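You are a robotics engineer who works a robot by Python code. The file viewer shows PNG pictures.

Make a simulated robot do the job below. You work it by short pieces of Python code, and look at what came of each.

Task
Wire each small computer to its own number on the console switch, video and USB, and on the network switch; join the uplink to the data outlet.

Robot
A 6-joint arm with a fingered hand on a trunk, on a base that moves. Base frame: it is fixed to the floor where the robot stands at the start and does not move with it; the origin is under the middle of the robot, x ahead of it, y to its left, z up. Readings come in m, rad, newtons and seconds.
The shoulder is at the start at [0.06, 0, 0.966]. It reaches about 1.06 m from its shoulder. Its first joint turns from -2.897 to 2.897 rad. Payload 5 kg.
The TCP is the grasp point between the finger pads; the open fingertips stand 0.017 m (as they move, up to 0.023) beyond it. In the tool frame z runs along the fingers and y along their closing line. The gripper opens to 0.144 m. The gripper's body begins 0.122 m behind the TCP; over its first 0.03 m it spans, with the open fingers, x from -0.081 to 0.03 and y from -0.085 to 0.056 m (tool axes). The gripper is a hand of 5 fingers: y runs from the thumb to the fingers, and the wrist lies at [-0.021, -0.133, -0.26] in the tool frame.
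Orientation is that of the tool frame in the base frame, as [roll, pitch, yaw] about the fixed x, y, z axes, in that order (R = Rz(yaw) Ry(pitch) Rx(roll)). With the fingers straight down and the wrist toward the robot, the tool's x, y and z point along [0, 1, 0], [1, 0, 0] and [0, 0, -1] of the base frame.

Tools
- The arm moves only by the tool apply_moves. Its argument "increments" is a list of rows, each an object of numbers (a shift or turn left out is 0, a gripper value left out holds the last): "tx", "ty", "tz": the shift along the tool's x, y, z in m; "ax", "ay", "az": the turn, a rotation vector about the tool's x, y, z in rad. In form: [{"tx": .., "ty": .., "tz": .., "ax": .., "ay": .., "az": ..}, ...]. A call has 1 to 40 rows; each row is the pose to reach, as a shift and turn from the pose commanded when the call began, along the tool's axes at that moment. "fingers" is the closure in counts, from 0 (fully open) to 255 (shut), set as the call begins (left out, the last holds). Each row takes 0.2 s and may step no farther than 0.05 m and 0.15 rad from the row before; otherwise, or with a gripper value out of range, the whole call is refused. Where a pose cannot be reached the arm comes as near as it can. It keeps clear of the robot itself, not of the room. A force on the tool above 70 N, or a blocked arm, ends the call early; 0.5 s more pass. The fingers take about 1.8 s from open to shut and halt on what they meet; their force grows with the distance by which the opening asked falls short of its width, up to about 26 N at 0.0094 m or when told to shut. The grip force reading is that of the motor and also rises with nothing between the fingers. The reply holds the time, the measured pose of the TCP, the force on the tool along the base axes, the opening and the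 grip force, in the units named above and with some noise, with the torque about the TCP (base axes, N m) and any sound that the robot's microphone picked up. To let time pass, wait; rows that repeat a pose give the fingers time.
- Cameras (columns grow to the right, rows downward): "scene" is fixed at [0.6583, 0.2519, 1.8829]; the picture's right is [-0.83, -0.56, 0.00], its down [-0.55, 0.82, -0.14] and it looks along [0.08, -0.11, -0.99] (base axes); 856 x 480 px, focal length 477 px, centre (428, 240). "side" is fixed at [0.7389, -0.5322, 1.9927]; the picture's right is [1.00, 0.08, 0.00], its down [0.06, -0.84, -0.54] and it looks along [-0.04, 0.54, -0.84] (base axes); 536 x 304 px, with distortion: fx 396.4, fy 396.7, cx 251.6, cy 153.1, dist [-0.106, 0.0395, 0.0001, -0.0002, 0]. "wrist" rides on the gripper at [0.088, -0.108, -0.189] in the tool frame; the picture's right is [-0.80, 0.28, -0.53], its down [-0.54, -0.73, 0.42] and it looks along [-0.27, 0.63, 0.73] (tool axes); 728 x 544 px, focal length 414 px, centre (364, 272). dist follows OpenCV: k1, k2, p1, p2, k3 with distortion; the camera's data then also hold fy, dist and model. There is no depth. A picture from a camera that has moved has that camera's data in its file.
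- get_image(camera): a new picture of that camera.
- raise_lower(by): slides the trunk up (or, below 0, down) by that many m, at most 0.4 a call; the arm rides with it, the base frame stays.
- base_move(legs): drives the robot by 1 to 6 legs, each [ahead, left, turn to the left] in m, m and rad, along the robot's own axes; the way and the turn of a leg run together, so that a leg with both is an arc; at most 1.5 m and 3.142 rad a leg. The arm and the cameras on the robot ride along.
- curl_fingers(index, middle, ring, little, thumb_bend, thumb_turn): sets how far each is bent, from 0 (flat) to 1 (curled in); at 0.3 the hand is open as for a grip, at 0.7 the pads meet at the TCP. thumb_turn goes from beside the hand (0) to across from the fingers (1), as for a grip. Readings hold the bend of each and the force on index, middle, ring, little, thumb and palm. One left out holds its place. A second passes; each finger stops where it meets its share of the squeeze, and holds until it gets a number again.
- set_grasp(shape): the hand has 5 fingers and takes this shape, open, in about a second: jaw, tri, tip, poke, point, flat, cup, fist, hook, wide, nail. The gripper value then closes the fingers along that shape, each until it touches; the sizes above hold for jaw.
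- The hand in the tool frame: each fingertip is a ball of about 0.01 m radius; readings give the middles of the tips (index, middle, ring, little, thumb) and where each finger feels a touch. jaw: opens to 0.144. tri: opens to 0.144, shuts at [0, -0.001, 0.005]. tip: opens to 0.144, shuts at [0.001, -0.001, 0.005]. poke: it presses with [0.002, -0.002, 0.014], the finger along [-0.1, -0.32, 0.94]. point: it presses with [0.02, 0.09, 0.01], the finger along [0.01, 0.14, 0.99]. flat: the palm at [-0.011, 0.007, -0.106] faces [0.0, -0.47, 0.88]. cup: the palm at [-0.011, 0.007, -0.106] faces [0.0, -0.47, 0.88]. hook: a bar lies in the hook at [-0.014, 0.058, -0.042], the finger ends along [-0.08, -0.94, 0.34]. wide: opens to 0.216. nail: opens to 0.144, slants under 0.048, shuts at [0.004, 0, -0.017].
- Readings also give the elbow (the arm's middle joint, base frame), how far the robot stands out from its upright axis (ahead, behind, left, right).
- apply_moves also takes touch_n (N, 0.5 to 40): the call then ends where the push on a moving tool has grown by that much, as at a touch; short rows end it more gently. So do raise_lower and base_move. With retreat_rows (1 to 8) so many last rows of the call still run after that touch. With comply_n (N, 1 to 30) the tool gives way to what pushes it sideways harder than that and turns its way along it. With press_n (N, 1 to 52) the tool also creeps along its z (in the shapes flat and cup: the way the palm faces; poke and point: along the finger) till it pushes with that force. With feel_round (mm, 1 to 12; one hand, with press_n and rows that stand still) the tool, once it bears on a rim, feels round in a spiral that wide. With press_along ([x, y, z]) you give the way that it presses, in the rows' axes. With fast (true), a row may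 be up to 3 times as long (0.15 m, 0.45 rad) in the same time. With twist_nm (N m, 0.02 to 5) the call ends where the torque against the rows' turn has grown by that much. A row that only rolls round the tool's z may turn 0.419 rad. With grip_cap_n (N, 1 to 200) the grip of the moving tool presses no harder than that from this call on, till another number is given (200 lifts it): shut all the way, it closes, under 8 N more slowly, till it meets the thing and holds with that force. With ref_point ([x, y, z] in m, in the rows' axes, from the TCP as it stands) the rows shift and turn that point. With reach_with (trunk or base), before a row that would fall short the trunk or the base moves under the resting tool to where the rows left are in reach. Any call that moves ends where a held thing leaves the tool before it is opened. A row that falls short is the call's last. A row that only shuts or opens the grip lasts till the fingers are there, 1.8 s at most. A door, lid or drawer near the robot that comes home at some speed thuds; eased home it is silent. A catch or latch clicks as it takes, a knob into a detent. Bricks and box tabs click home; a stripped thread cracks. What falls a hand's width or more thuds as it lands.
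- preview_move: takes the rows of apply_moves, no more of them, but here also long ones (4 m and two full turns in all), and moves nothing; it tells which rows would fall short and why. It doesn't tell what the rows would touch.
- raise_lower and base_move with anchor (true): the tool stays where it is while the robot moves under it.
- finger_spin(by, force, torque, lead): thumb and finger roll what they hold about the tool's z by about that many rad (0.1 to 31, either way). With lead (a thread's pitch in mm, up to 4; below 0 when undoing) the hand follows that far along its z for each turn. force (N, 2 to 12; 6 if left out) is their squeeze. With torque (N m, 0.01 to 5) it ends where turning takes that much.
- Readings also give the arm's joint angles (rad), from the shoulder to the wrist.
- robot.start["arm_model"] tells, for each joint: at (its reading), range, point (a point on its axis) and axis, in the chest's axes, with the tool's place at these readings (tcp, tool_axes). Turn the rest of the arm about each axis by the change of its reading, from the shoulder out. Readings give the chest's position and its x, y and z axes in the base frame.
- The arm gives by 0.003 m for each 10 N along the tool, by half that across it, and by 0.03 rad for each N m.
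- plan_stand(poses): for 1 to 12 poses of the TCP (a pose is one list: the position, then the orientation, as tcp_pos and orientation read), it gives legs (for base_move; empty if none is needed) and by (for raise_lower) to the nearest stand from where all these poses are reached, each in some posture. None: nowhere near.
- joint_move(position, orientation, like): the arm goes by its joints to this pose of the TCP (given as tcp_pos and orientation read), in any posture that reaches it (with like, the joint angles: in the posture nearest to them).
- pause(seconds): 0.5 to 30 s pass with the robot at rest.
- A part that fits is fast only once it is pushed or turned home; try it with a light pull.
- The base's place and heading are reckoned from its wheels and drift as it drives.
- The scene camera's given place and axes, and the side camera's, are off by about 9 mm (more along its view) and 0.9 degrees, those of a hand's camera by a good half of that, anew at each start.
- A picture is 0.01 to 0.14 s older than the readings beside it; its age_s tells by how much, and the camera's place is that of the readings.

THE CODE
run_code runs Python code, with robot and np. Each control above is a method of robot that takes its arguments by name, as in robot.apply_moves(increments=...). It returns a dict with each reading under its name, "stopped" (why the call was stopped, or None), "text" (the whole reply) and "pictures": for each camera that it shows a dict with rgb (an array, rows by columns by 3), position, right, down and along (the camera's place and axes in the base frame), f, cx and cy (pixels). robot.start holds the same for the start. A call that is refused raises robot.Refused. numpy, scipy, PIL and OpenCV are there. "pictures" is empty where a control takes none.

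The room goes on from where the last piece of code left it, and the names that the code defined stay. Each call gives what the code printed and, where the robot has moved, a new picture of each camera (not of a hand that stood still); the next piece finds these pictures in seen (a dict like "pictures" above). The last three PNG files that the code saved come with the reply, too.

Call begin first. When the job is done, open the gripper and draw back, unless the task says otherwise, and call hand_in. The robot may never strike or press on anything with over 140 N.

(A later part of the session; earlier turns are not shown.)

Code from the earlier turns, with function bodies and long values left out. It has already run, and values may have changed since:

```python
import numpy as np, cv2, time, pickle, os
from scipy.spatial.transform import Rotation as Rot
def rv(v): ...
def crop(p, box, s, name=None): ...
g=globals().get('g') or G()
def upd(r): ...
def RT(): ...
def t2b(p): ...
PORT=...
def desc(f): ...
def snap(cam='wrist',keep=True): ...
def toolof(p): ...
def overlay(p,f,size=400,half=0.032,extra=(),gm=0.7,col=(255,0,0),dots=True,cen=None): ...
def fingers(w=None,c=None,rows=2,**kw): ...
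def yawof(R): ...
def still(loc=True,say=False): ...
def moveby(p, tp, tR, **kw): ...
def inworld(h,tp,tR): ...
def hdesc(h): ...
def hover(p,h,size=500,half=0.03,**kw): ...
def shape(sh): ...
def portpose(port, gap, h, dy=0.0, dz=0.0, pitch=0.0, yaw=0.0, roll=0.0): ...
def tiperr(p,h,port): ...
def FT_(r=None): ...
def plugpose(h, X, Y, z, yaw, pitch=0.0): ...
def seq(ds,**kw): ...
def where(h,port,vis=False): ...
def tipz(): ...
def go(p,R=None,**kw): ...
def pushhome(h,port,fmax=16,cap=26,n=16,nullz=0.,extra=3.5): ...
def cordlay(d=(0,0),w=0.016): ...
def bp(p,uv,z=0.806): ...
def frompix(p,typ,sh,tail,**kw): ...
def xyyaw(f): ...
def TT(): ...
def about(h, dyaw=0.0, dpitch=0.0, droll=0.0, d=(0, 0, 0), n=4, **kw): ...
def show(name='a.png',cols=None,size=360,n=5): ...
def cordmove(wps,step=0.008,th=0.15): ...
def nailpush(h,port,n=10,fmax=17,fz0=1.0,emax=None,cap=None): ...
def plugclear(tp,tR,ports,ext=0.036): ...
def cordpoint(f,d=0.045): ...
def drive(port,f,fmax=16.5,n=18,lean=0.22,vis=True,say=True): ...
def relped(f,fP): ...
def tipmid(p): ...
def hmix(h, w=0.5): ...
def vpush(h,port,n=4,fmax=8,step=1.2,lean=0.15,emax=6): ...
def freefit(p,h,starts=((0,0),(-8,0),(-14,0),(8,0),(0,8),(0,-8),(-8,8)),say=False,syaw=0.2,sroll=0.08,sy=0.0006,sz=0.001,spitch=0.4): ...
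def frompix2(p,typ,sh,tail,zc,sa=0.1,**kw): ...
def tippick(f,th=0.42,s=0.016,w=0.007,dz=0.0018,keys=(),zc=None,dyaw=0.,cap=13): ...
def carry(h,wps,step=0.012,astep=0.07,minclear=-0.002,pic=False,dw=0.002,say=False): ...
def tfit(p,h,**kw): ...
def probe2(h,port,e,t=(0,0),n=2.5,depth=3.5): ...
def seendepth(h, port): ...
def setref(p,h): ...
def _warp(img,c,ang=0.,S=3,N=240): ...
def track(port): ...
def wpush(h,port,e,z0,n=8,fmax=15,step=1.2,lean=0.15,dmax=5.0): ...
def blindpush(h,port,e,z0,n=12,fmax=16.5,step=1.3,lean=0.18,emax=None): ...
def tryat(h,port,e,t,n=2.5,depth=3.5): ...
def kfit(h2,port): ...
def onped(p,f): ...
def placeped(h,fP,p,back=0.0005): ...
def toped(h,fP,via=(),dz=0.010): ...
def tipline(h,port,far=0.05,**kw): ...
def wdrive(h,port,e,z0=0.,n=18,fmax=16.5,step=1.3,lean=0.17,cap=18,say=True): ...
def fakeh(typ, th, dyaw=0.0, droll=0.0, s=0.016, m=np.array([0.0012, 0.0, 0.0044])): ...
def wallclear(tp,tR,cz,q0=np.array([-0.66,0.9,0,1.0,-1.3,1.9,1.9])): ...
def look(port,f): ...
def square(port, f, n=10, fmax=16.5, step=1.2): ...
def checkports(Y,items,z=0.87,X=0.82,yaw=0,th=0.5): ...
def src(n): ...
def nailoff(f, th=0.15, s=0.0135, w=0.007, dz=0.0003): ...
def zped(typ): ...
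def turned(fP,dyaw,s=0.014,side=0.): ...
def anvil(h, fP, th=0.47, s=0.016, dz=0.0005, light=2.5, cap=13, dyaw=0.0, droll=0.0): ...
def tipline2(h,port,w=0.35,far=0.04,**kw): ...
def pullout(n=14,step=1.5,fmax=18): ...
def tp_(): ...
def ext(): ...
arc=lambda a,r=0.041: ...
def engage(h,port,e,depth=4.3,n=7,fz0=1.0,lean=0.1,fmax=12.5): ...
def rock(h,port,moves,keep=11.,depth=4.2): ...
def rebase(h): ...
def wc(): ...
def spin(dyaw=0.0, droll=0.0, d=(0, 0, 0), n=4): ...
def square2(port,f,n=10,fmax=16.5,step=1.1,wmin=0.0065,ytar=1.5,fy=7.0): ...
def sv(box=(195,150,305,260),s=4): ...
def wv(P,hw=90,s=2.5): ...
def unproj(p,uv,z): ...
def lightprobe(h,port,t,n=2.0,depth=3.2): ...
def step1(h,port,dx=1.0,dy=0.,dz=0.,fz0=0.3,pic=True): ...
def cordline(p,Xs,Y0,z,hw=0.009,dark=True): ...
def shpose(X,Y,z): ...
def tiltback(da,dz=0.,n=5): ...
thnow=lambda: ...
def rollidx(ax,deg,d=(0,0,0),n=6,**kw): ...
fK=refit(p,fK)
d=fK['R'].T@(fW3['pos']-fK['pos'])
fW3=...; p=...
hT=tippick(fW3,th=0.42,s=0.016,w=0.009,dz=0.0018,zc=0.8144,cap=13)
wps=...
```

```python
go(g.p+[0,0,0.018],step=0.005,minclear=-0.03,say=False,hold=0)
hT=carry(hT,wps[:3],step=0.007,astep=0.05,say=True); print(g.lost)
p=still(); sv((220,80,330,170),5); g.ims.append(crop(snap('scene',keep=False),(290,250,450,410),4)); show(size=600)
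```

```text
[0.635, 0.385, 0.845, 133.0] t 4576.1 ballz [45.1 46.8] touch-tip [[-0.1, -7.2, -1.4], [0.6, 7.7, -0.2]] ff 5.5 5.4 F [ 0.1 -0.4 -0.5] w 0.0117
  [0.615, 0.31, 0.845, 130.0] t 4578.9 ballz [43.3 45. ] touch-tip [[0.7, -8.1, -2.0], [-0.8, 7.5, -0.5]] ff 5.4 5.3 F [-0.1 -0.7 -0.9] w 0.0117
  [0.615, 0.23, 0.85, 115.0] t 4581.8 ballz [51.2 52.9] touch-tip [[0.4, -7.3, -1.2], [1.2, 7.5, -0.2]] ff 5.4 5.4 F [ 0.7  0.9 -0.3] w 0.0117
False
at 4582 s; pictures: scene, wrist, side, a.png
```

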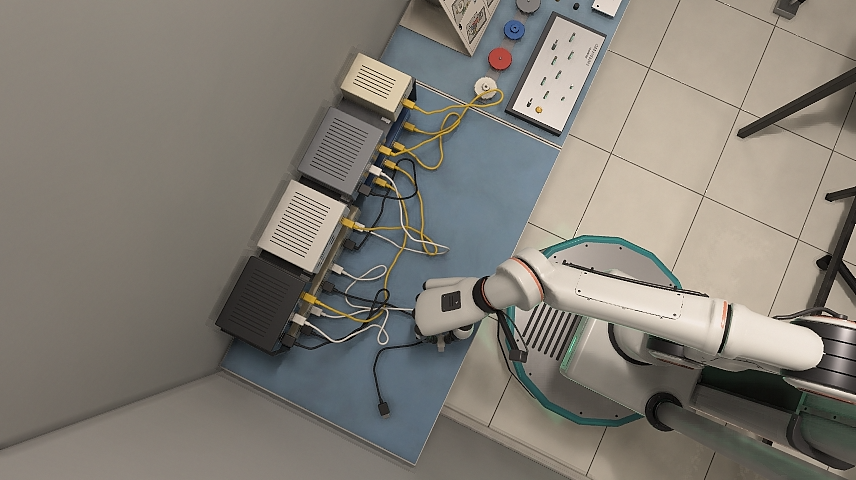

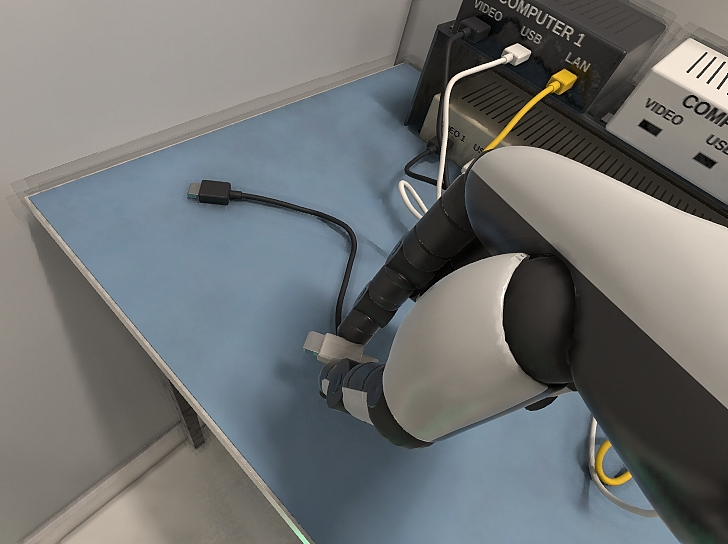

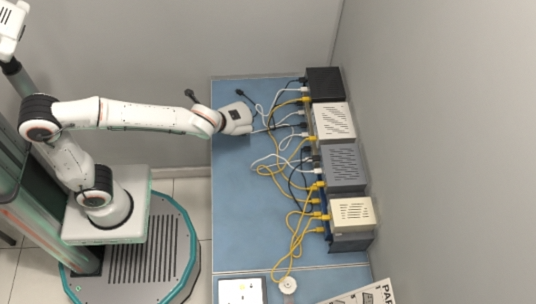

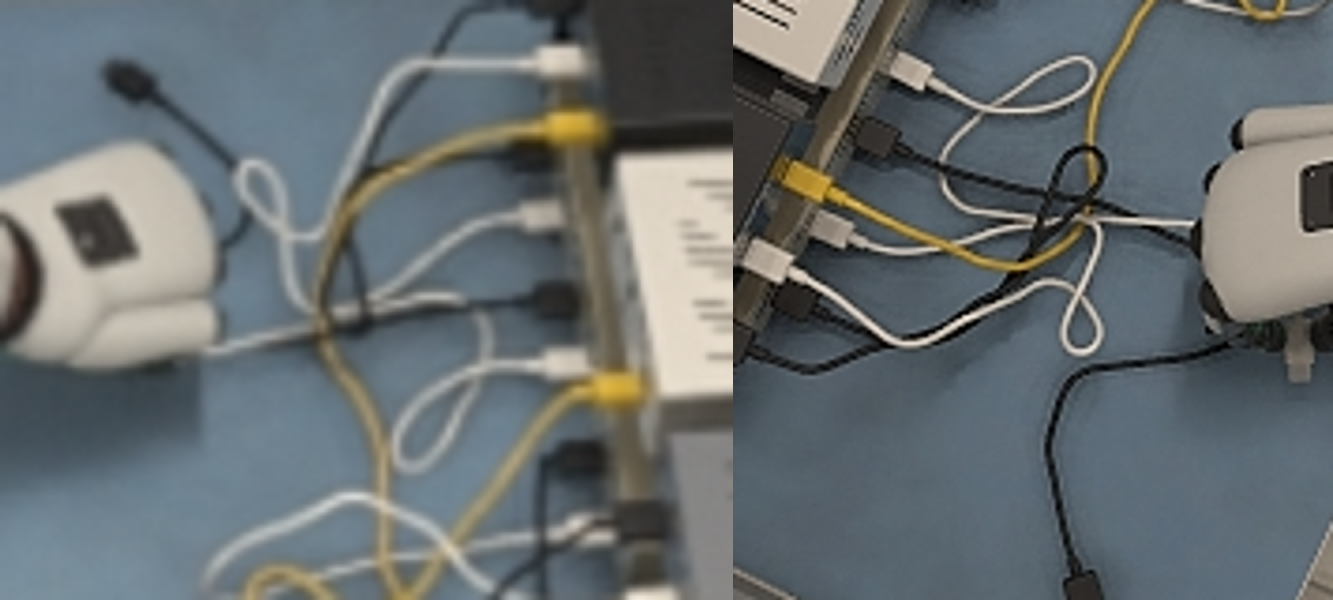

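```python
hT=carry(hT,[(0.63,0.18,0.88,88),(0.67,0.145,0.915,48),(0.73,0.135,0.95,15)],step=0.007,astep=0.05,say=True); print(g.lost)
if not g.lost:
    upd(robot.raise_lower(by=float(0.95-g.cp[2]),anchor=True)); print(tipz())
p=still(); sv((220,80,330,170),5); g.ims.append(crop(snap('scene',keep=False),(290,220,450,380),4)); show(size=600)
```

```text
[0.63, 0.18, 0.88, 88.0] t 4585.3 ballz [79.4 81.1] touch-tip [[0.5, -7.7, -2.1], [1.6, 7.0, 0.4]] ff 5.5 5.5 F [-0.3  0.6  0.5] w 0.0107
  [0.67, 0.145, 0.915, 48.0] t 4588.6 ballz [115.7 118. ] touch-tip [[0.1, -7.2, -0.8], [-0.7, 7.8, 1.3]] ff 5.5 5.5 F [-0.5  0.3  0.3] w 0.0089
GRIP CHANGED t 4588.6 ballz [115.7 118. ] touch-tip [[0.1, -7.2, -0.8], [-0.7, 7.8, 1.3]] ff 5.5 5.5 F [-0.5  0.3  0.3] w 0.0089
True
at 4589 s; pictures: scene, wrist, side, a.png
```

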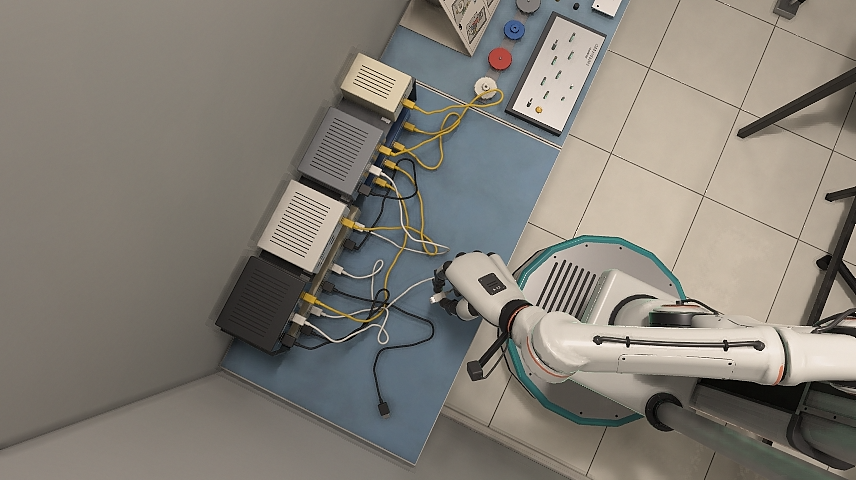

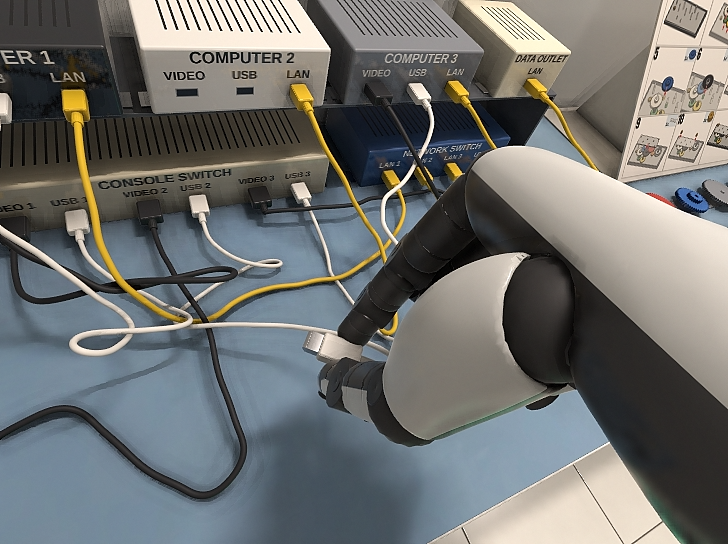

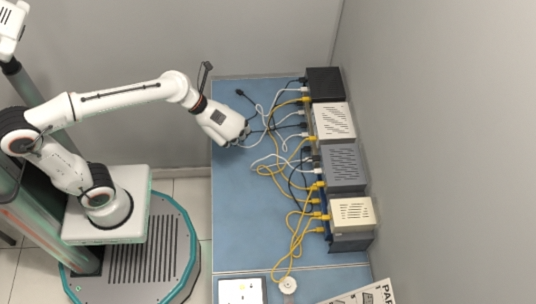

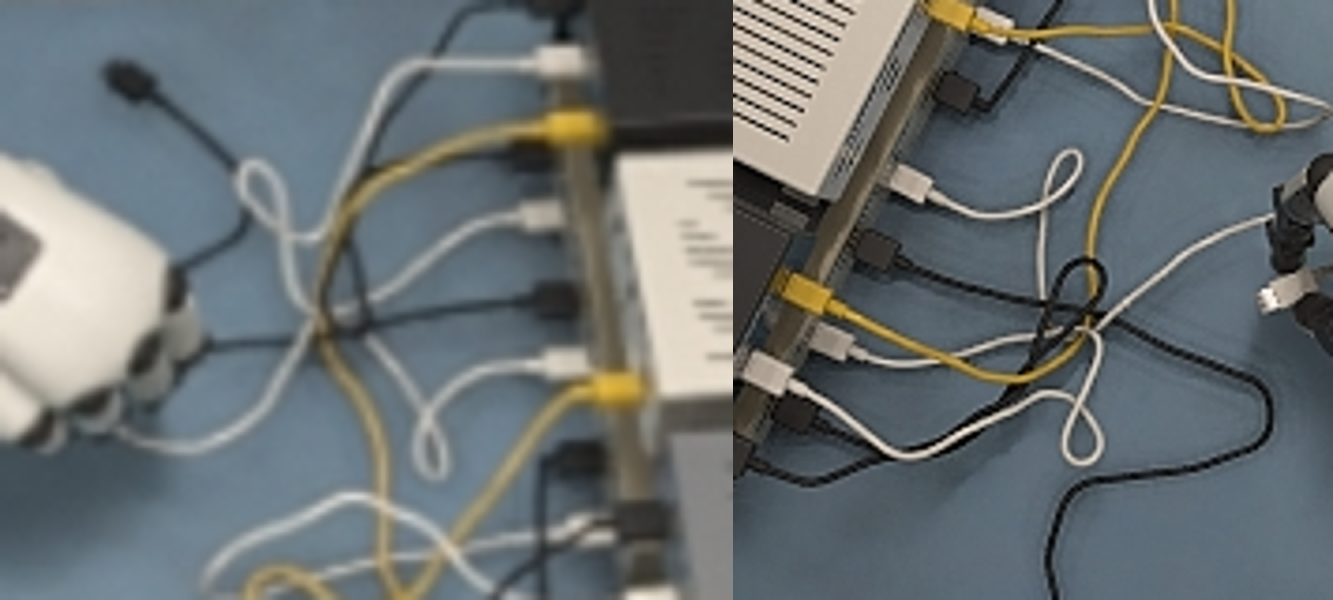

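```python
h4=tfit(p,hT); print(hdesc(h4)[:90]); g.ims.append(hover(p,h4))
hT=carry(hT,[(0.73,0.135,0.95,15)],step=0.007,astep=0.05,say=True,dw=0.003); print(g.lost)
if not g.lost:
    upd(robot.raise_lower(by=float(0.95-g.cp[2]),anchor=True)); print(tipz())
    hT=carry(hT,[(0.80,0.13,0.945,2)],step=0.007,astep=0.05,say=True,dw=0.003); print(g.lost)
p=still(); h4=tfit(p,hT); print(hdesc(h4)[:90]); g.ims.append(hover(p,h4)); sv((220,80,330,170),5)
for gap in (0.0,-0.009): print(plugclear(*portpose('C2U',gap,hT),['C2L']))
show(size=500)
```

```text
W tilt 17.7 yaw -0.8 roll 0.6 pinch(mm) [-16.5   0.9   1.9] tip [23.9  0.5 14.6] rms 0.33 
  [0.73, 0.135, 0.95, 15.0] t 4592.6 ballz [149.8 151.9] touch-tip [[0.6, -8.5, -0.6], [0.3, 7.7, 0.4]] ff 5.4 5.4 F [-1.5 -0.8  0.3] w 0.0093
False
t 4594.6 ballz [148.5 150.6] touch-tip [[-0.3, -7.7, -0.7], [-0.1, 8.3, 0.4]] ff 5.4 5.4 F [-0.  -0.1  0. ] w 0.0093
  [0.8, 0.13, 0.945, 2.0] t 4597.0 ballz [145. 147.] touch-tip [[0.1, -7.7, -0.1], [-0.3, 8.3, -0.2]] ff 5.5 5.5 F [-0.5 -0.   0.4] w 0.0093
False
W tilt 19.5 yaw -1.0 roll 1.0 pinch(mm) [-16.3   0.7   2.1] tip [23.3  0.2 15.4] rms 0.31 
(0.0, 1.05, (np.float64(0.0231), 'hand(0.007, 0.046, -0.046)', 'dev'), {'C2L': (np.float64(0.0073), 'hand(0.003, 0.031, -0.016)')})
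(0.0, 1.07, (np.float64(0.0149), 'hand(0.007, 0.046, -0.046)', 'dev'), {'C2L': (np.float64(0.0065), 'hand(0.003, 0.031, -0.016)')})
at 4597 s; pictures: scene, wrist, side, a.png
```

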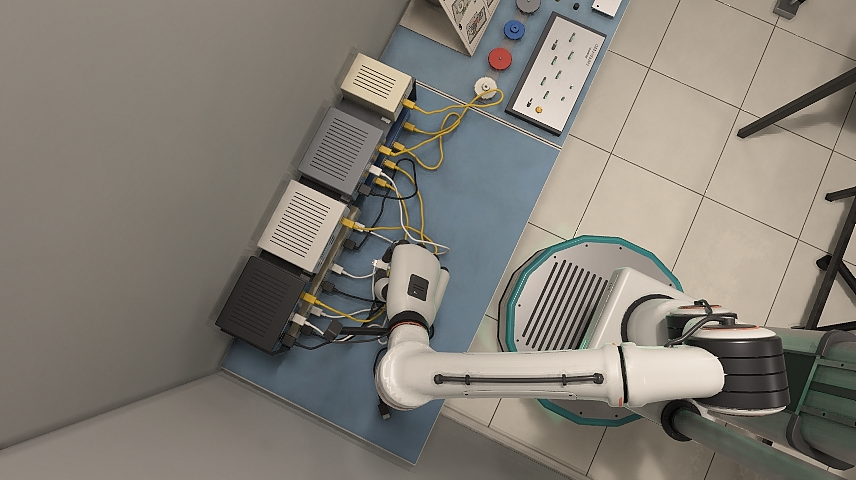

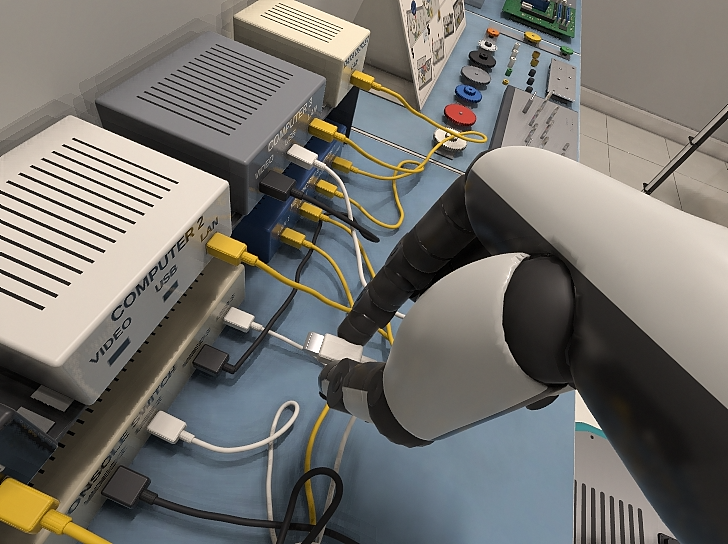

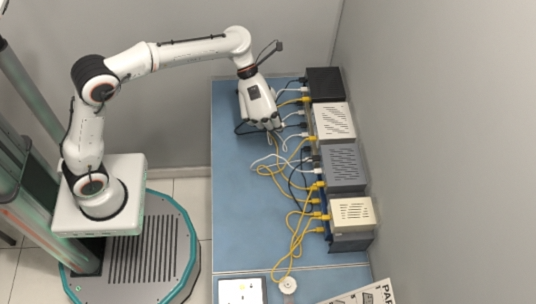

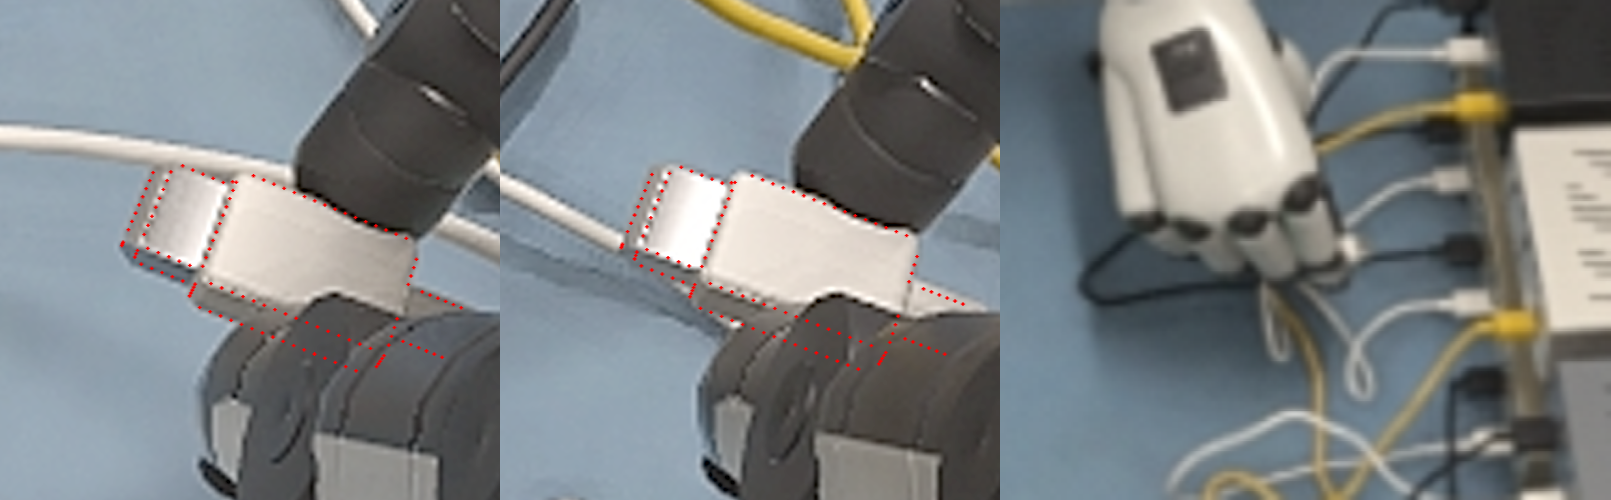

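```python
hm,e=tipline2(hT,'C2U',w=0.6)
for t in [(0.0,0.0),(-0.4,0.7),(0.4,-0.6)]:
    e=lightprobe(hm,'C2U',t)
    if e[0]>0.6: break
r,e2,w,sc=track('C2U'); print(e2.round(1),w,sc); g.ims.append(hover(g.lastp,hm))
show(size=500)
```

```text
far  W tilt 20.6 yaw -1.6 roll 1.3 pinch(mm) [-16.2   1.    2.1] tip [22.9  0.2 15.9] rms 0.3
line W tilt 19.6 yaw -1.5 roll 1.1 pinch(mm) [-16.3   0.8   2.1] tip [23.2  0.1 15.5] rms 0.3 
 use W tilt 20.9 yaw -0.1 roll 0.5 pinch(mm) [-16.3   0.6   2.5] tip [22.8  0.5 16.4] [-13.5  -0.9   0.3] [-0.1 -0.1 -0.5] t 4602.1 ballz [132.3 133.7] touch-tip [[-0.1, -7.8, -1.1], [-0.7, 7.9, 0.9]] ff 5.5 5.5 F [-0.2  0.  -0. ] w 0.0093
  near [-5.1  0.2 -0.6] [-0.1 -0.2  0.2] (7, 0.18, array([-0.2,  0.4,  0.1,  0.1,  0.1,  0.1]))
  try (0.0, 0.0) stop [ 0.1 -0.3 -0.6] F [-2.6  0.5 -0.2] Ty -0.00 ff 10.2 w 0.0102 
      from [-4.1  0.2  0.3]
  try (-0.4, 0.7) stop [-0.1 -1.   1.1] F [-2.5  0.2 -0.2] Ty -0.00 ff 9.8 w 0.0093 
      from [-2.2 -0.3  0.7]
  try (0.4, -0.6) stop [ 0.2  0.8 -0.4] F [-2.2 -0.1  0.1] Ty 0.03 ff 9.4 w 0.0109 
      from [-2.5  0.2 -0.2]
[-0.1 -0.1  0.1] 2.0 0.95982194
at 4619 s; pictures: scene, wrist, side, a.png
```

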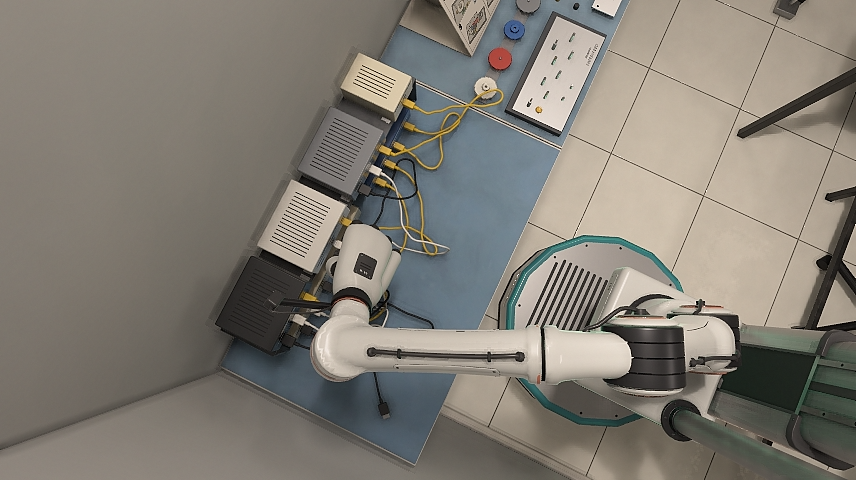

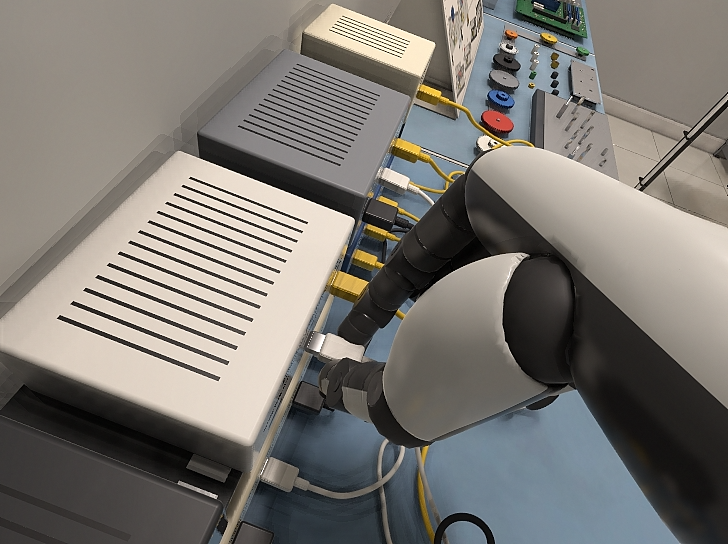

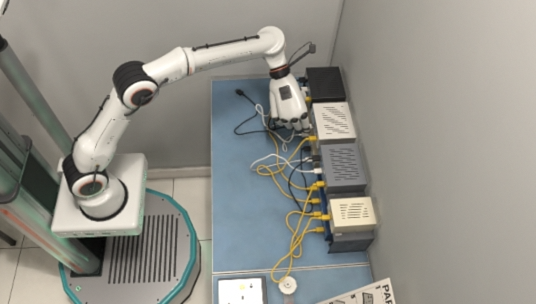

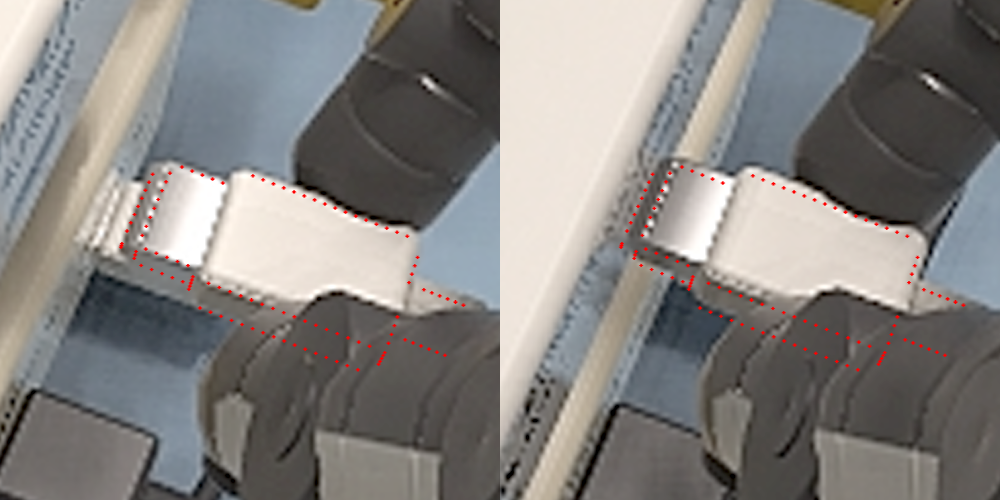

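```python
for k in range(4):
    e,e2,sc=step1(hm,'C2U',0.9,dy=0.1,pic=(k==3))
    if FT_()[0]<-7 or sc<0.75: break
print(tipz()); g.ims.append(hover(g.lastp,hm,dots=False))
show(size=500)
```

```text
push [ 0.8  0.8 -0.9] F [-3.7 -0.2  0.1] T [ 0.01  0.03 -0.02] ff 11.5 w 0.0096 | seen [-0.   0.  -0.4] turn 1 m 0.93 
  push [ 0.9  0.8 -1. ] F [-3.8 -0.7  0.1] T [-0.03 -0.01 -0.05] ff 12.5 w 0.0103 | seen [-0.1  0.1 -0.7] turn 1 m 0.92 
  push [ 1.2  0.6 -1. ] F [-5.6 -0.3 -0.2] T [-0.01  0.   -0.05] ff 12.4 w 0.0103 | seen [-0.2 -0.  -0.6] turn 1 m 0.93 
  push [ 1.1  0.7 -1. ] F [-6.7 -0.   0.2] T [-0.    0.05  0.  ] ff 12.5 w 0.0103 | seen [-0.3  0.1 -0.7] turn 1 m 0.92 
t 4623.3 ballz [131.1 132.6] touch-tip [[0.1, -6.4, -2.1], [0.6, 8.7, -0.7]] ff 12.5 12.8 F [-6.7 -0.   0.2] w 0.0103
at 4623 s; pictures: scene, wrist, side, a.png
```

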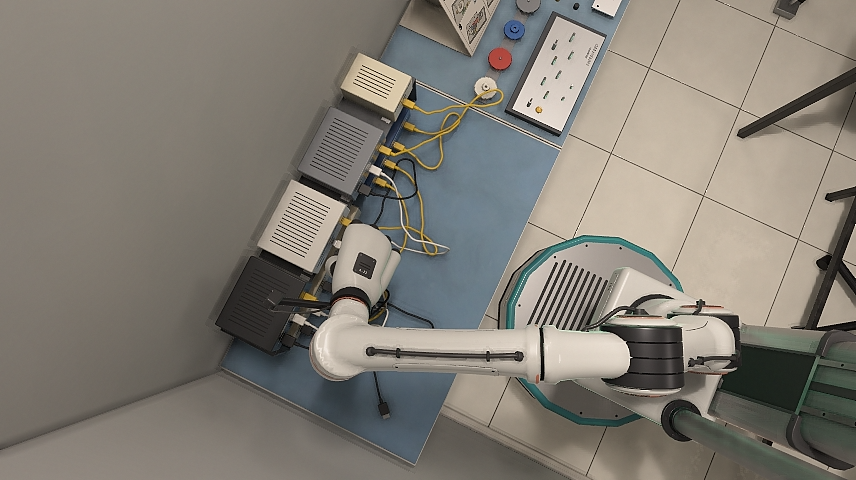

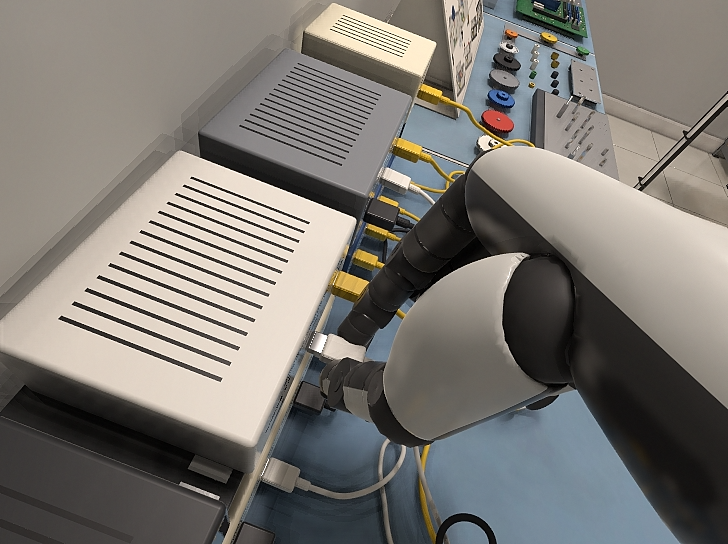

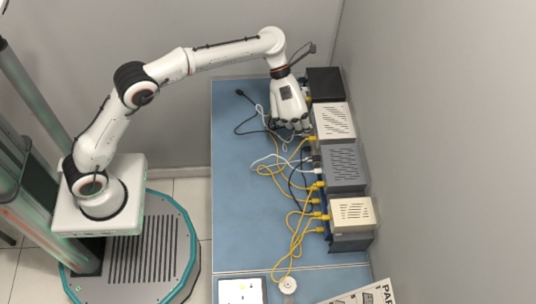

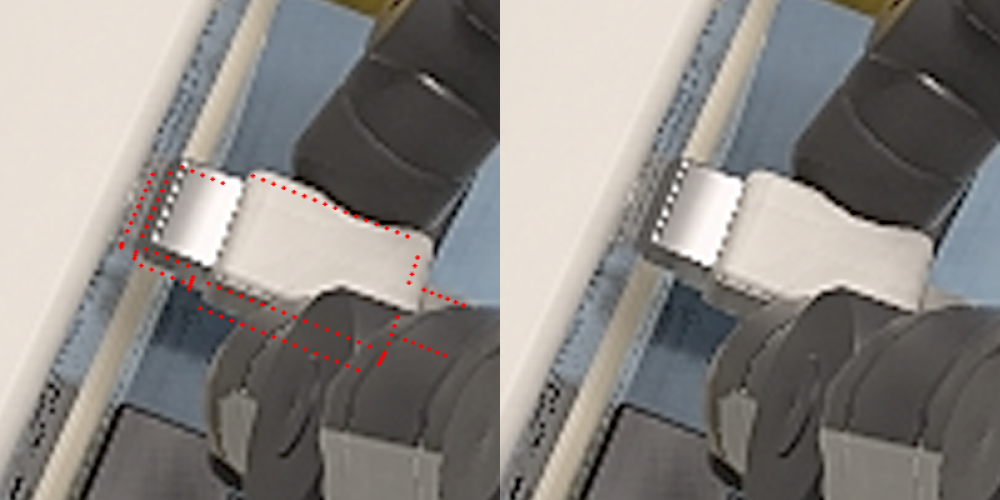

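```python
seq([(-3,0,0),(-6,0,0),(-10,0,0),(-14,0,0),(-14,0,0),(-14,0,0)]); print(tipz())
p=still(); print(p.get('loc')); h5=freefit(p,hT,starts=((0,0),(3,0),(-3,0),(0,4),(0,-4)),syaw=0.08,sroll=0.05,sz=0.001,spitch=0.2,say=True); print(tiperr(p,h5,'C2U'))
y,z=PORT['C2U']; pts=[t2b((0.9,y+a*0.0062,z+b*0.0025)) for a in (-1,1) for b in (-1,1)]
fw=inworld(h5,*toolof(p)); g.ims=[overlay(p,fw,700,0.03,extra=pts,cen=t2b((0.885,y,z))),overlay(p,fw,700,0.03,dots=False,cen=t2b((0.885,y,z)))]; show(size=700)
print((h5['R'].T@(tipmid(p)-h5['pos'])*1000).round(1),p['tips'][0],p['tips'][4])
```

```text
t 4624.6 ballz [131.3 133.2] touch-tip [[0.5, -6.0, -1.7], [0.5, 7.7, 0.4]] ff 5.8 5.7 F [-0.4  0.2 -0.3] w 0.0107
(8, 0.18, array([-0.5, -0.1, -0.1, -0.2,  0.2,  0.5]))
    (0, 0) W tilt 18.6 yaw 1.2 roll -1.9 pinch(mm) [-16.2   0.8   1.5] tip [23.5  1.4 14.5] r rms 0.42 edge 29 q -14.0
    (3, 0) W tilt 18.8 yaw 1.1 roll -1.9 pinch(mm) [-16.2   0.7   1.3] tip [23.6  1.2 14.3] r rms 0.42 edge 29 q -13.8
    (-3, 0) W tilt 18.6 yaw 1.1 roll 0.4 pinch(mm) [-16.2   0.9   1.4] tip [23.5  1.4 14.5] rm rms 0.43 edge 30 q -13.8
    (0, 4) W tilt 18.7 yaw 1.2 roll -1.8 pinch(mm) [-16.2   0.8   1.6] tip [23.4  1.4 14.6] r rms 0.43 edge 29 q -14.7
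    (0, -4) W tilt 18.7 yaw 1.2 roll -2.0 pinch(mm) [-16.2   0.7   1.4] tip [23.5  1.3 14.4] r rms 0.42 edge 29 q -13.9
(array([-10.8343,   0.8661,   1.3269]), array([-1.2247, -2.2349, -2.2763]))
[-15.5   0.6   1.2] [0.0012 0.0146 0.0066] [ 0.0002 -0.0153  0.0039]
at 4625 s; pictures: scene, wrist, side, a.png
```

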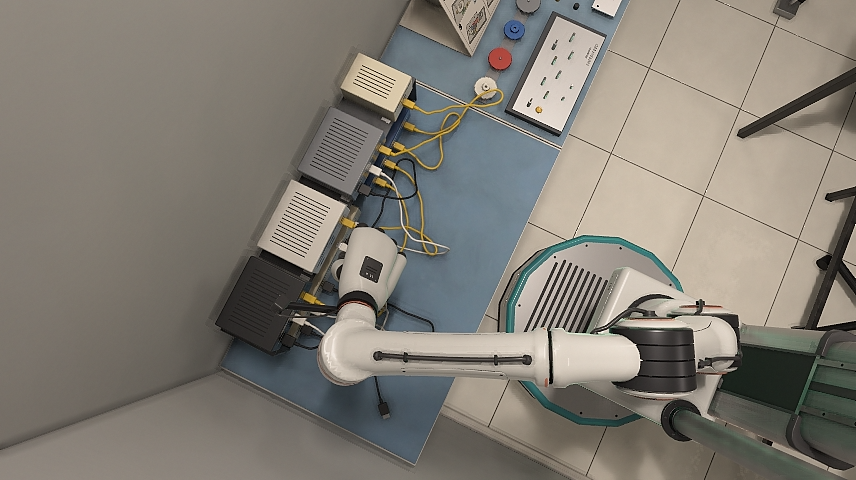

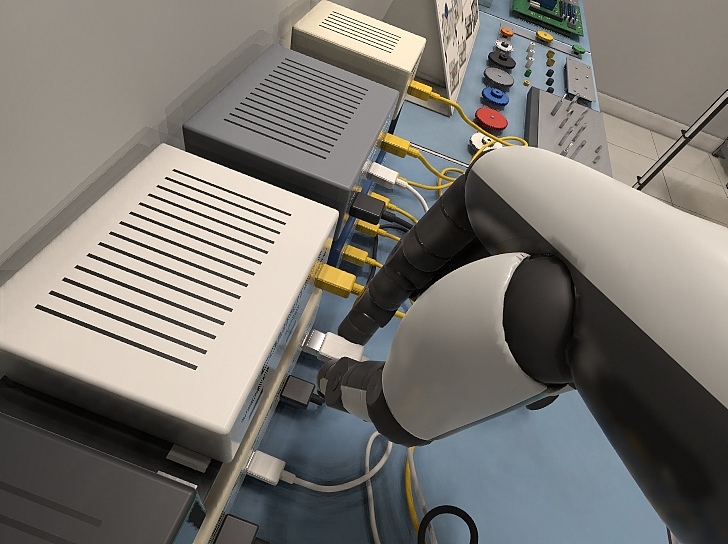

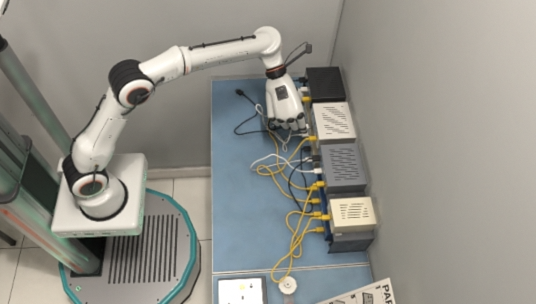

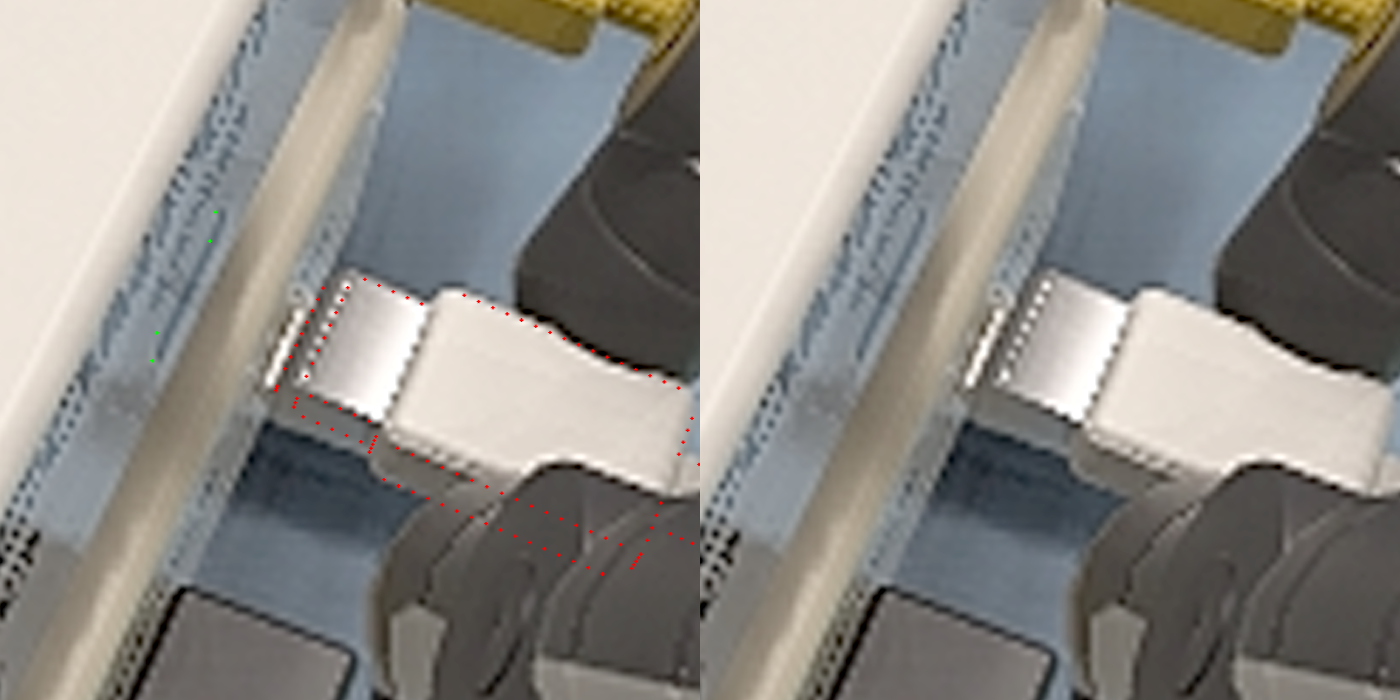

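```python
tip=h5['pos']+h5['R'][:,0]*h5['D'][3]; v=tip-g.tc; v/=np.linalg.norm(v); tip2=tip+v*0.0011
hm=dict(h5); w_=Rot.from_matrix(h5['R'].T@hT['R']).as_rotvec(); hm['R']=h5['R']@rv(w_*[0.7,0.6,0.3]); hm['pos']=tip2-hm['R'][:,0]*h5['D'][3]; hm['h0']=hT['h0']; print(hdesc(hm)[:85])
setref(p,hm); g.ims=[hover(p,hm)]
moveby(p,*portpose('C2U',0.005,hm),step=0.004,minclear=-0.012,touch_n=5,say=False); upd(robot.pause(seconds=0.5))
for t in [(0.0,0.0),(0.4,0.8),(-0.4,-0.8)]:
    e=lightprobe(hm,'C2U',t); r,e2,w,sc=track('C2U'); print('   seen',e2.round(1),w,round(sc,2))
    if e2[0]>0.5: break
g.ims.append(hover(g.lastp,hm))
show(size=500)
```

```text
W tilt 20.4 yaw 1.1 roll -0.5 pinch(mm) [-16.3   1.2   1.5] tip [23.3  1.7 15.3] rms 
  try (0.0, 0.0) stop [ 1.4 -0.1  0.1] F [-2.5 -0.1  0. ] Ty 0.00 ff 10.8 w 0.0108 
      from [-4.1  0.2  0.4]
   seen [ 0.2  1.9 -0.9] -4.0 0.95
  try (0.4, 0.8) stop [1.4 0.6 0.5] F [-1.8 -0.5  0.1] Ty 0.04 ff 8.0 w 0.01 
      from [-1.6  0.3  1.4]
   seen [ 0.2  2.4 -0.4] -4.0 0.95
  try (-0.4, -0.8) stop [ 1.4  0.2 -1. ] F [-1.  -0.2 -0.5] Ty 0.01 ff 5.6 w 0.0107 
      from [-2.1 -0.3 -0.4]
   seen [ 0.1  1.8 -1.8] -3.0 0.93
at 4646 s; pictures: scene, wrist, side, a.png
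```

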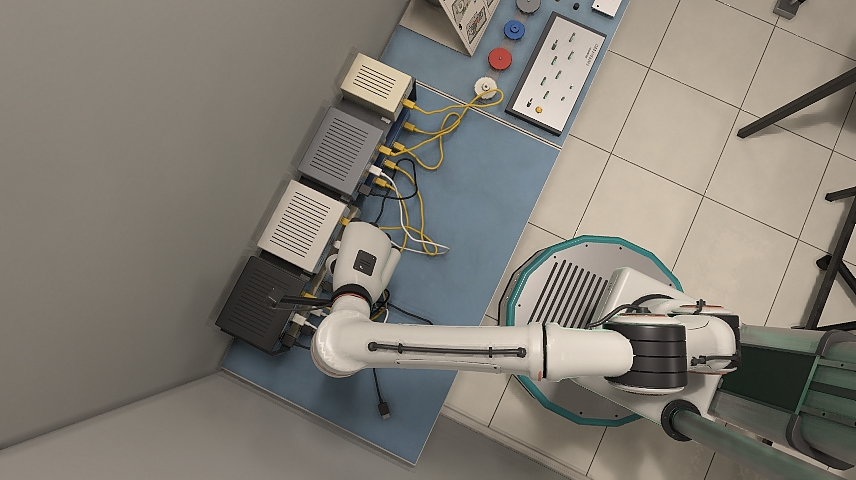

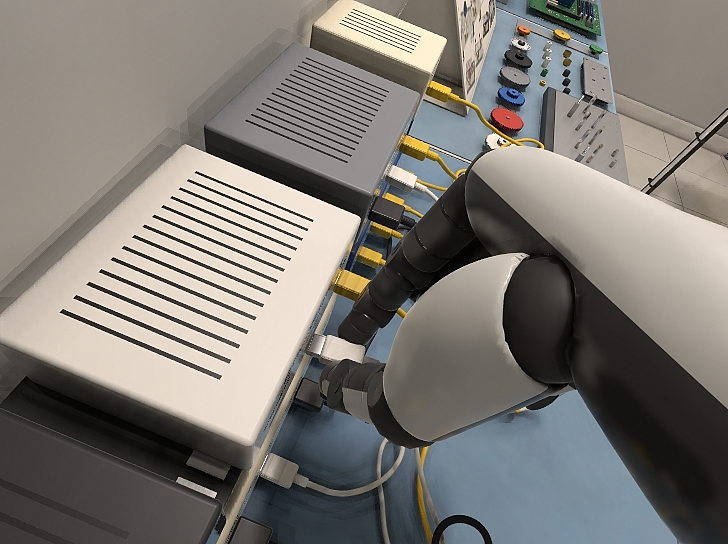

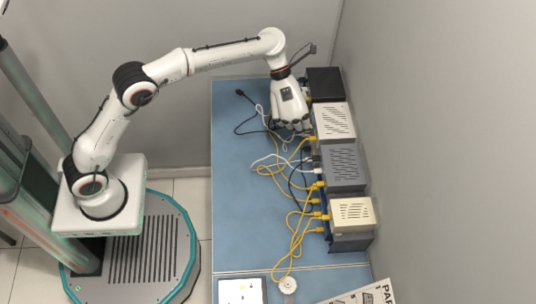

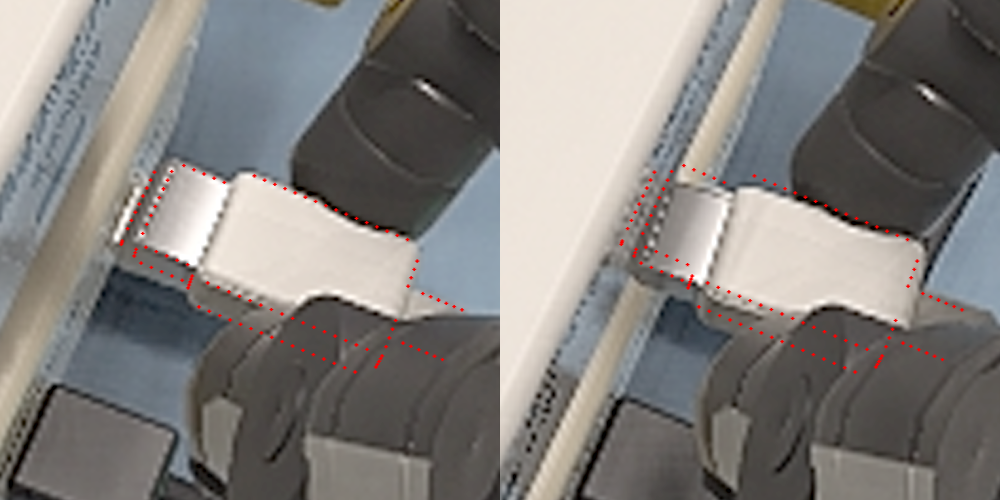

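```python
print(g.lastp['tips'][0],g.lastp['tips'][4])
seq([(-2,0,0),(-5,0,0),(-5,0,0),(-5,0,0)]); print(tipz(),g.r['fingertips'][0],g.r['fingertips'][4])
fingers(c=255,rows=4,grip_cap_n=18); g.cap=18; print(tipz(),g.r['fingertips'][0],g.r['fingertips'][4])
for k in range(2):
    upd(robot.pause(seconds=0.8)); e,a,_=where(hm,'C2U'); r,e2,w,sc=track('C2U'); print(e.round(1),e2.round(1),w,round(sc,2),g.lastp['tips'][0],g.lastp['tips'][4],g.r['width'],g.r['finger forces'][0])
p=g.lastp; h6=freefit(p,hT,starts=((0,0),(-4,0),(0,4)),syaw=0.08,sroll=0.05,sz=0.001,spitch=0.2,say=True); g.ims=[hover(p,h6)]; show(size=500)
```

```text
[0.0008 0.0146 0.0058] [ 0.0005 -0.0166  0.0035]
t 4646.7 ballz [130.7 132. ] touch-tip [[0.8, -6.9, -0.6], [0.0, 7.4, 0.8]] ff 5.4 5.5 F [-0.1 -0.  -0.3] w 0.0108 [0.0008, 0.0146, 0.0058] [0.0005, -0.0162, 0.0046]
t 4647.6 ballz [130.4 132.4] touch-tip [[-0.5, -7.0, -1.3], [-0.5, 9.4, 0.6]] ff 7.0 7.1 F [-0.4  0.   0.1] w 0.011 [0.002, 0.0147, 0.0062] [0.0011, -0.0164, 0.0041]
[-3.8 -0.5 -0.8] [-4.3  1.1 -1.6] -3.0 0.95 [0.002  0.0147 0.0062] [ 0.0011 -0.0164  0.0041] 0.011 7.2
[-3.8 -0.5 -0.8] [-4.3  1.  -1.6] -3.0 0.95 [0.002  0.0147 0.0062] [ 0.0011 -0.0164  0.0041] 0.011 7.1
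    (0, 0) W tilt 20.0 yaw -2.6 roll 3.2 pinch(mm) [-15.7   0.3   0.7] tip [23.  -0.8 14.1] r rms 0.32 edge 31 q -2.9
    (-4, 0) W tilt 20.2 yaw -2.5 roll 3.3 pinch(mm) [-15.7   0.3   0.7] tip [23.  -0.8 14.3] r rms 0.32 edge 31 q -3.2
    (0, 4) W tilt 19.8 yaw -2.7 roll 3.5 pinch(mm) [-15.7   0.3   0.7] tip [23.1 -0.9 14.1] r rms 0.32 edge 31 q -3.3
at 4649 s; pictures: scene, wrist, side, a.png
```

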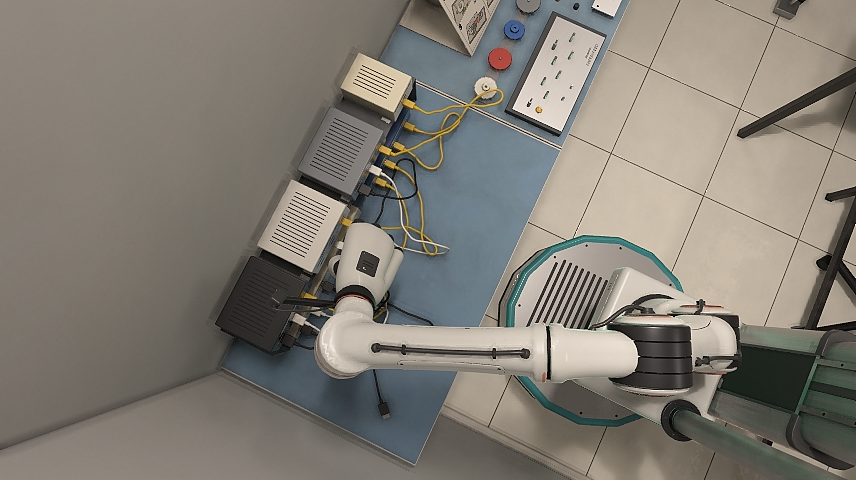

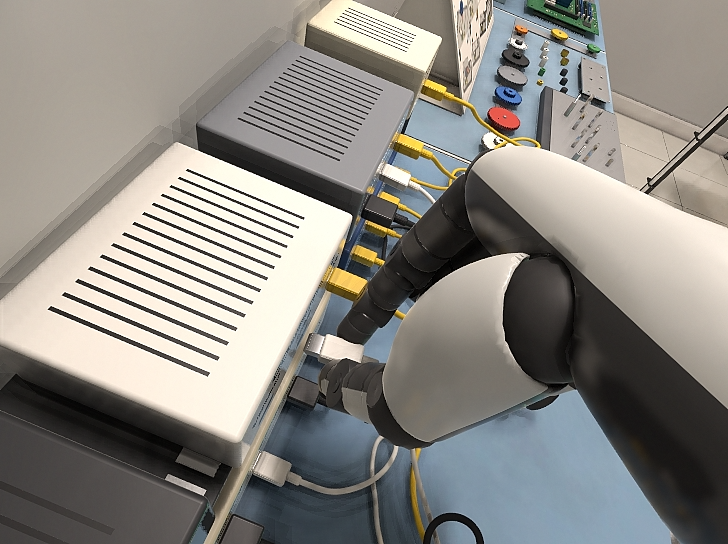

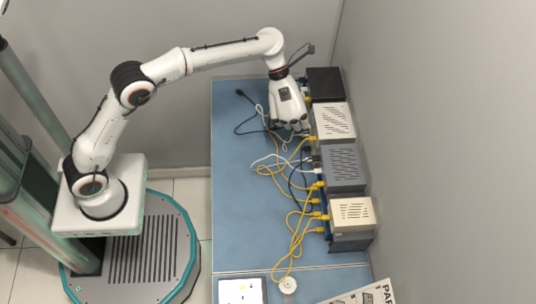

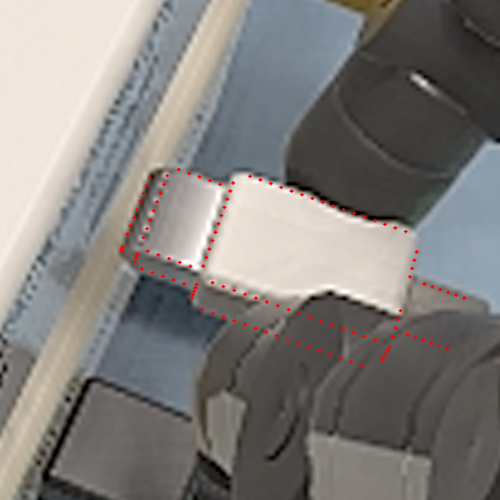

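```python
def mkmodel(h5,hT,t=0.001):
    tip=h5['pos']+h5['R'][:,0]*h5['D'][3]; v=tip-g.tc; v/=np.linalg.norm(v); tip2=tip+v*t
    hm=dict(h5); w_=Rot.from_matrix(h5['R'].T@hT['R']).as_rotvec(); hm['R']=h5['R']@rv(w_*[0.7,0.6,0.1]); hm['pos']=tip2-hm['R'][:,0]*h5['D'][3]; hm['h0']=hT['h0']; print(hdesc(hm)[:85]); return hm
def seenerr(hm,port):
    e,a,_=where(hm,port); r,e2,w,sc=track(port); s=e2-e
    return np.array([e2[0],e[1]+s[1]-0.55*s[2],e[2]]),e,w,sc
def creep(hm,port,t,n=12,fmax=3.5,goal=1.6):
    for k in range(n):
        es,e,w,sc=seenerr(hm,port); F=FT_(); print('  ',es.round(1),'model',e.round(1),'turn %.0f m %.2f'%(w,sc),'F',F.round(1),g.r['finger forces'][0])
        if es[0]>goal or F[0]<-fmax: break
        d=np.array(t)-es[1:]; ok=abs(d[0])<0.35 and abs(d[1])<0.55
        if es[0]<-1.8: dx=min(2.0,-1.2-es[0])
        elif ok or F[0]<-1.2: dx=0.8
        else: dx=0.0 if es[0]>-0.9 else 0.3
        seq([(dx,*(np.clip(d*0.7,-1.5,1.5)*(0.5 if F[0]<-1.2 else 1)))]*4)
    return es
hm=mkmodel(h6,hT); setref(p,hm)
moveby(p,*portpose('C2U',0.004,hm),step=0.004,minclear=-0.012,touch_n=5,say=False); upd(robot.pause(seconds=0.5))
es=creep(hm,'C2U',(0,0)); g.ims=[hover(g.lastp,hm)]; show(size=500)
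```

```text
W tilt 20.8 yaw -2.2 roll 1.0 pinch(mm) [-15.7   0.6   1.2] tip [22.8 -0.4 15. ] rms 
   [-3.3 -0.6 -0.3] model [-3.4  0.2 -0.3] turn 1 m 0.93 F [-0.2  0.1  0. ] 7.4
   [-1.9 -0.   0.2] model [-2.   0.8  0.2] turn 1 m 0.94 F [ 0.1 -0.  -0.4] 7.5
   [-0.4  0.2  0.2] model [-0.6  1.   0.2] turn 1 m 0.93 F [-0.1 -0.3 -0.1] 7.5
   [-0.1  0.5  0. ] model [-0.1  0.7  0. ] turn 0 m 0.93 F [-0.3 -0.1 -0.2] 7.6
   [-0.3  1.4  0.3] model [-0.2  0.6  0.3] turn -1 m 0.97 F [-0.1 -0.2 -0.7] 8.3
   [-0.7  0.9  0.1] model [-0.4 -0.1  0.1] turn -1 m 0.98 F [ 0.1  0.1 -0.1] 7.9
   [-1.  -0.  -0.3] model [-0.7 -0.4 -0.3] turn 0 m 0.97 F [ 0.  -0.2  0. ] 7.9
   [-0.4 -0.5 -0.7] model [-0.1 -0.8 -0.7] turn 0 m 0.97 F [-0.4  0.2 -0.1] 7.6
   [-0.1 -0.2  0.1] model [ 0.3 -1.1  0.1] turn -1 m 0.97 F [-0.7  0.3  0. ] 7.6
   [-0.1 -0.2  0.1] model [ 0.3 -1.1  0.1] turn -1 m 0.97 F [-0.5  0.4 -0.1] 7.6
   [ 0.8 -0.2  0.2] model [ 1.5 -1.   0.2] turn -2 m 0.97 F [-1.7  0.  -0.6] 7.9
   [ 1.8  0.  -0.2] model [ 2.6 -0.9 -0.2] turn -4 m 0.92 F [-3.6 -0.2  0.1] 16.5
at 4661 s; pictures: scene, wrist, side, a.png
```

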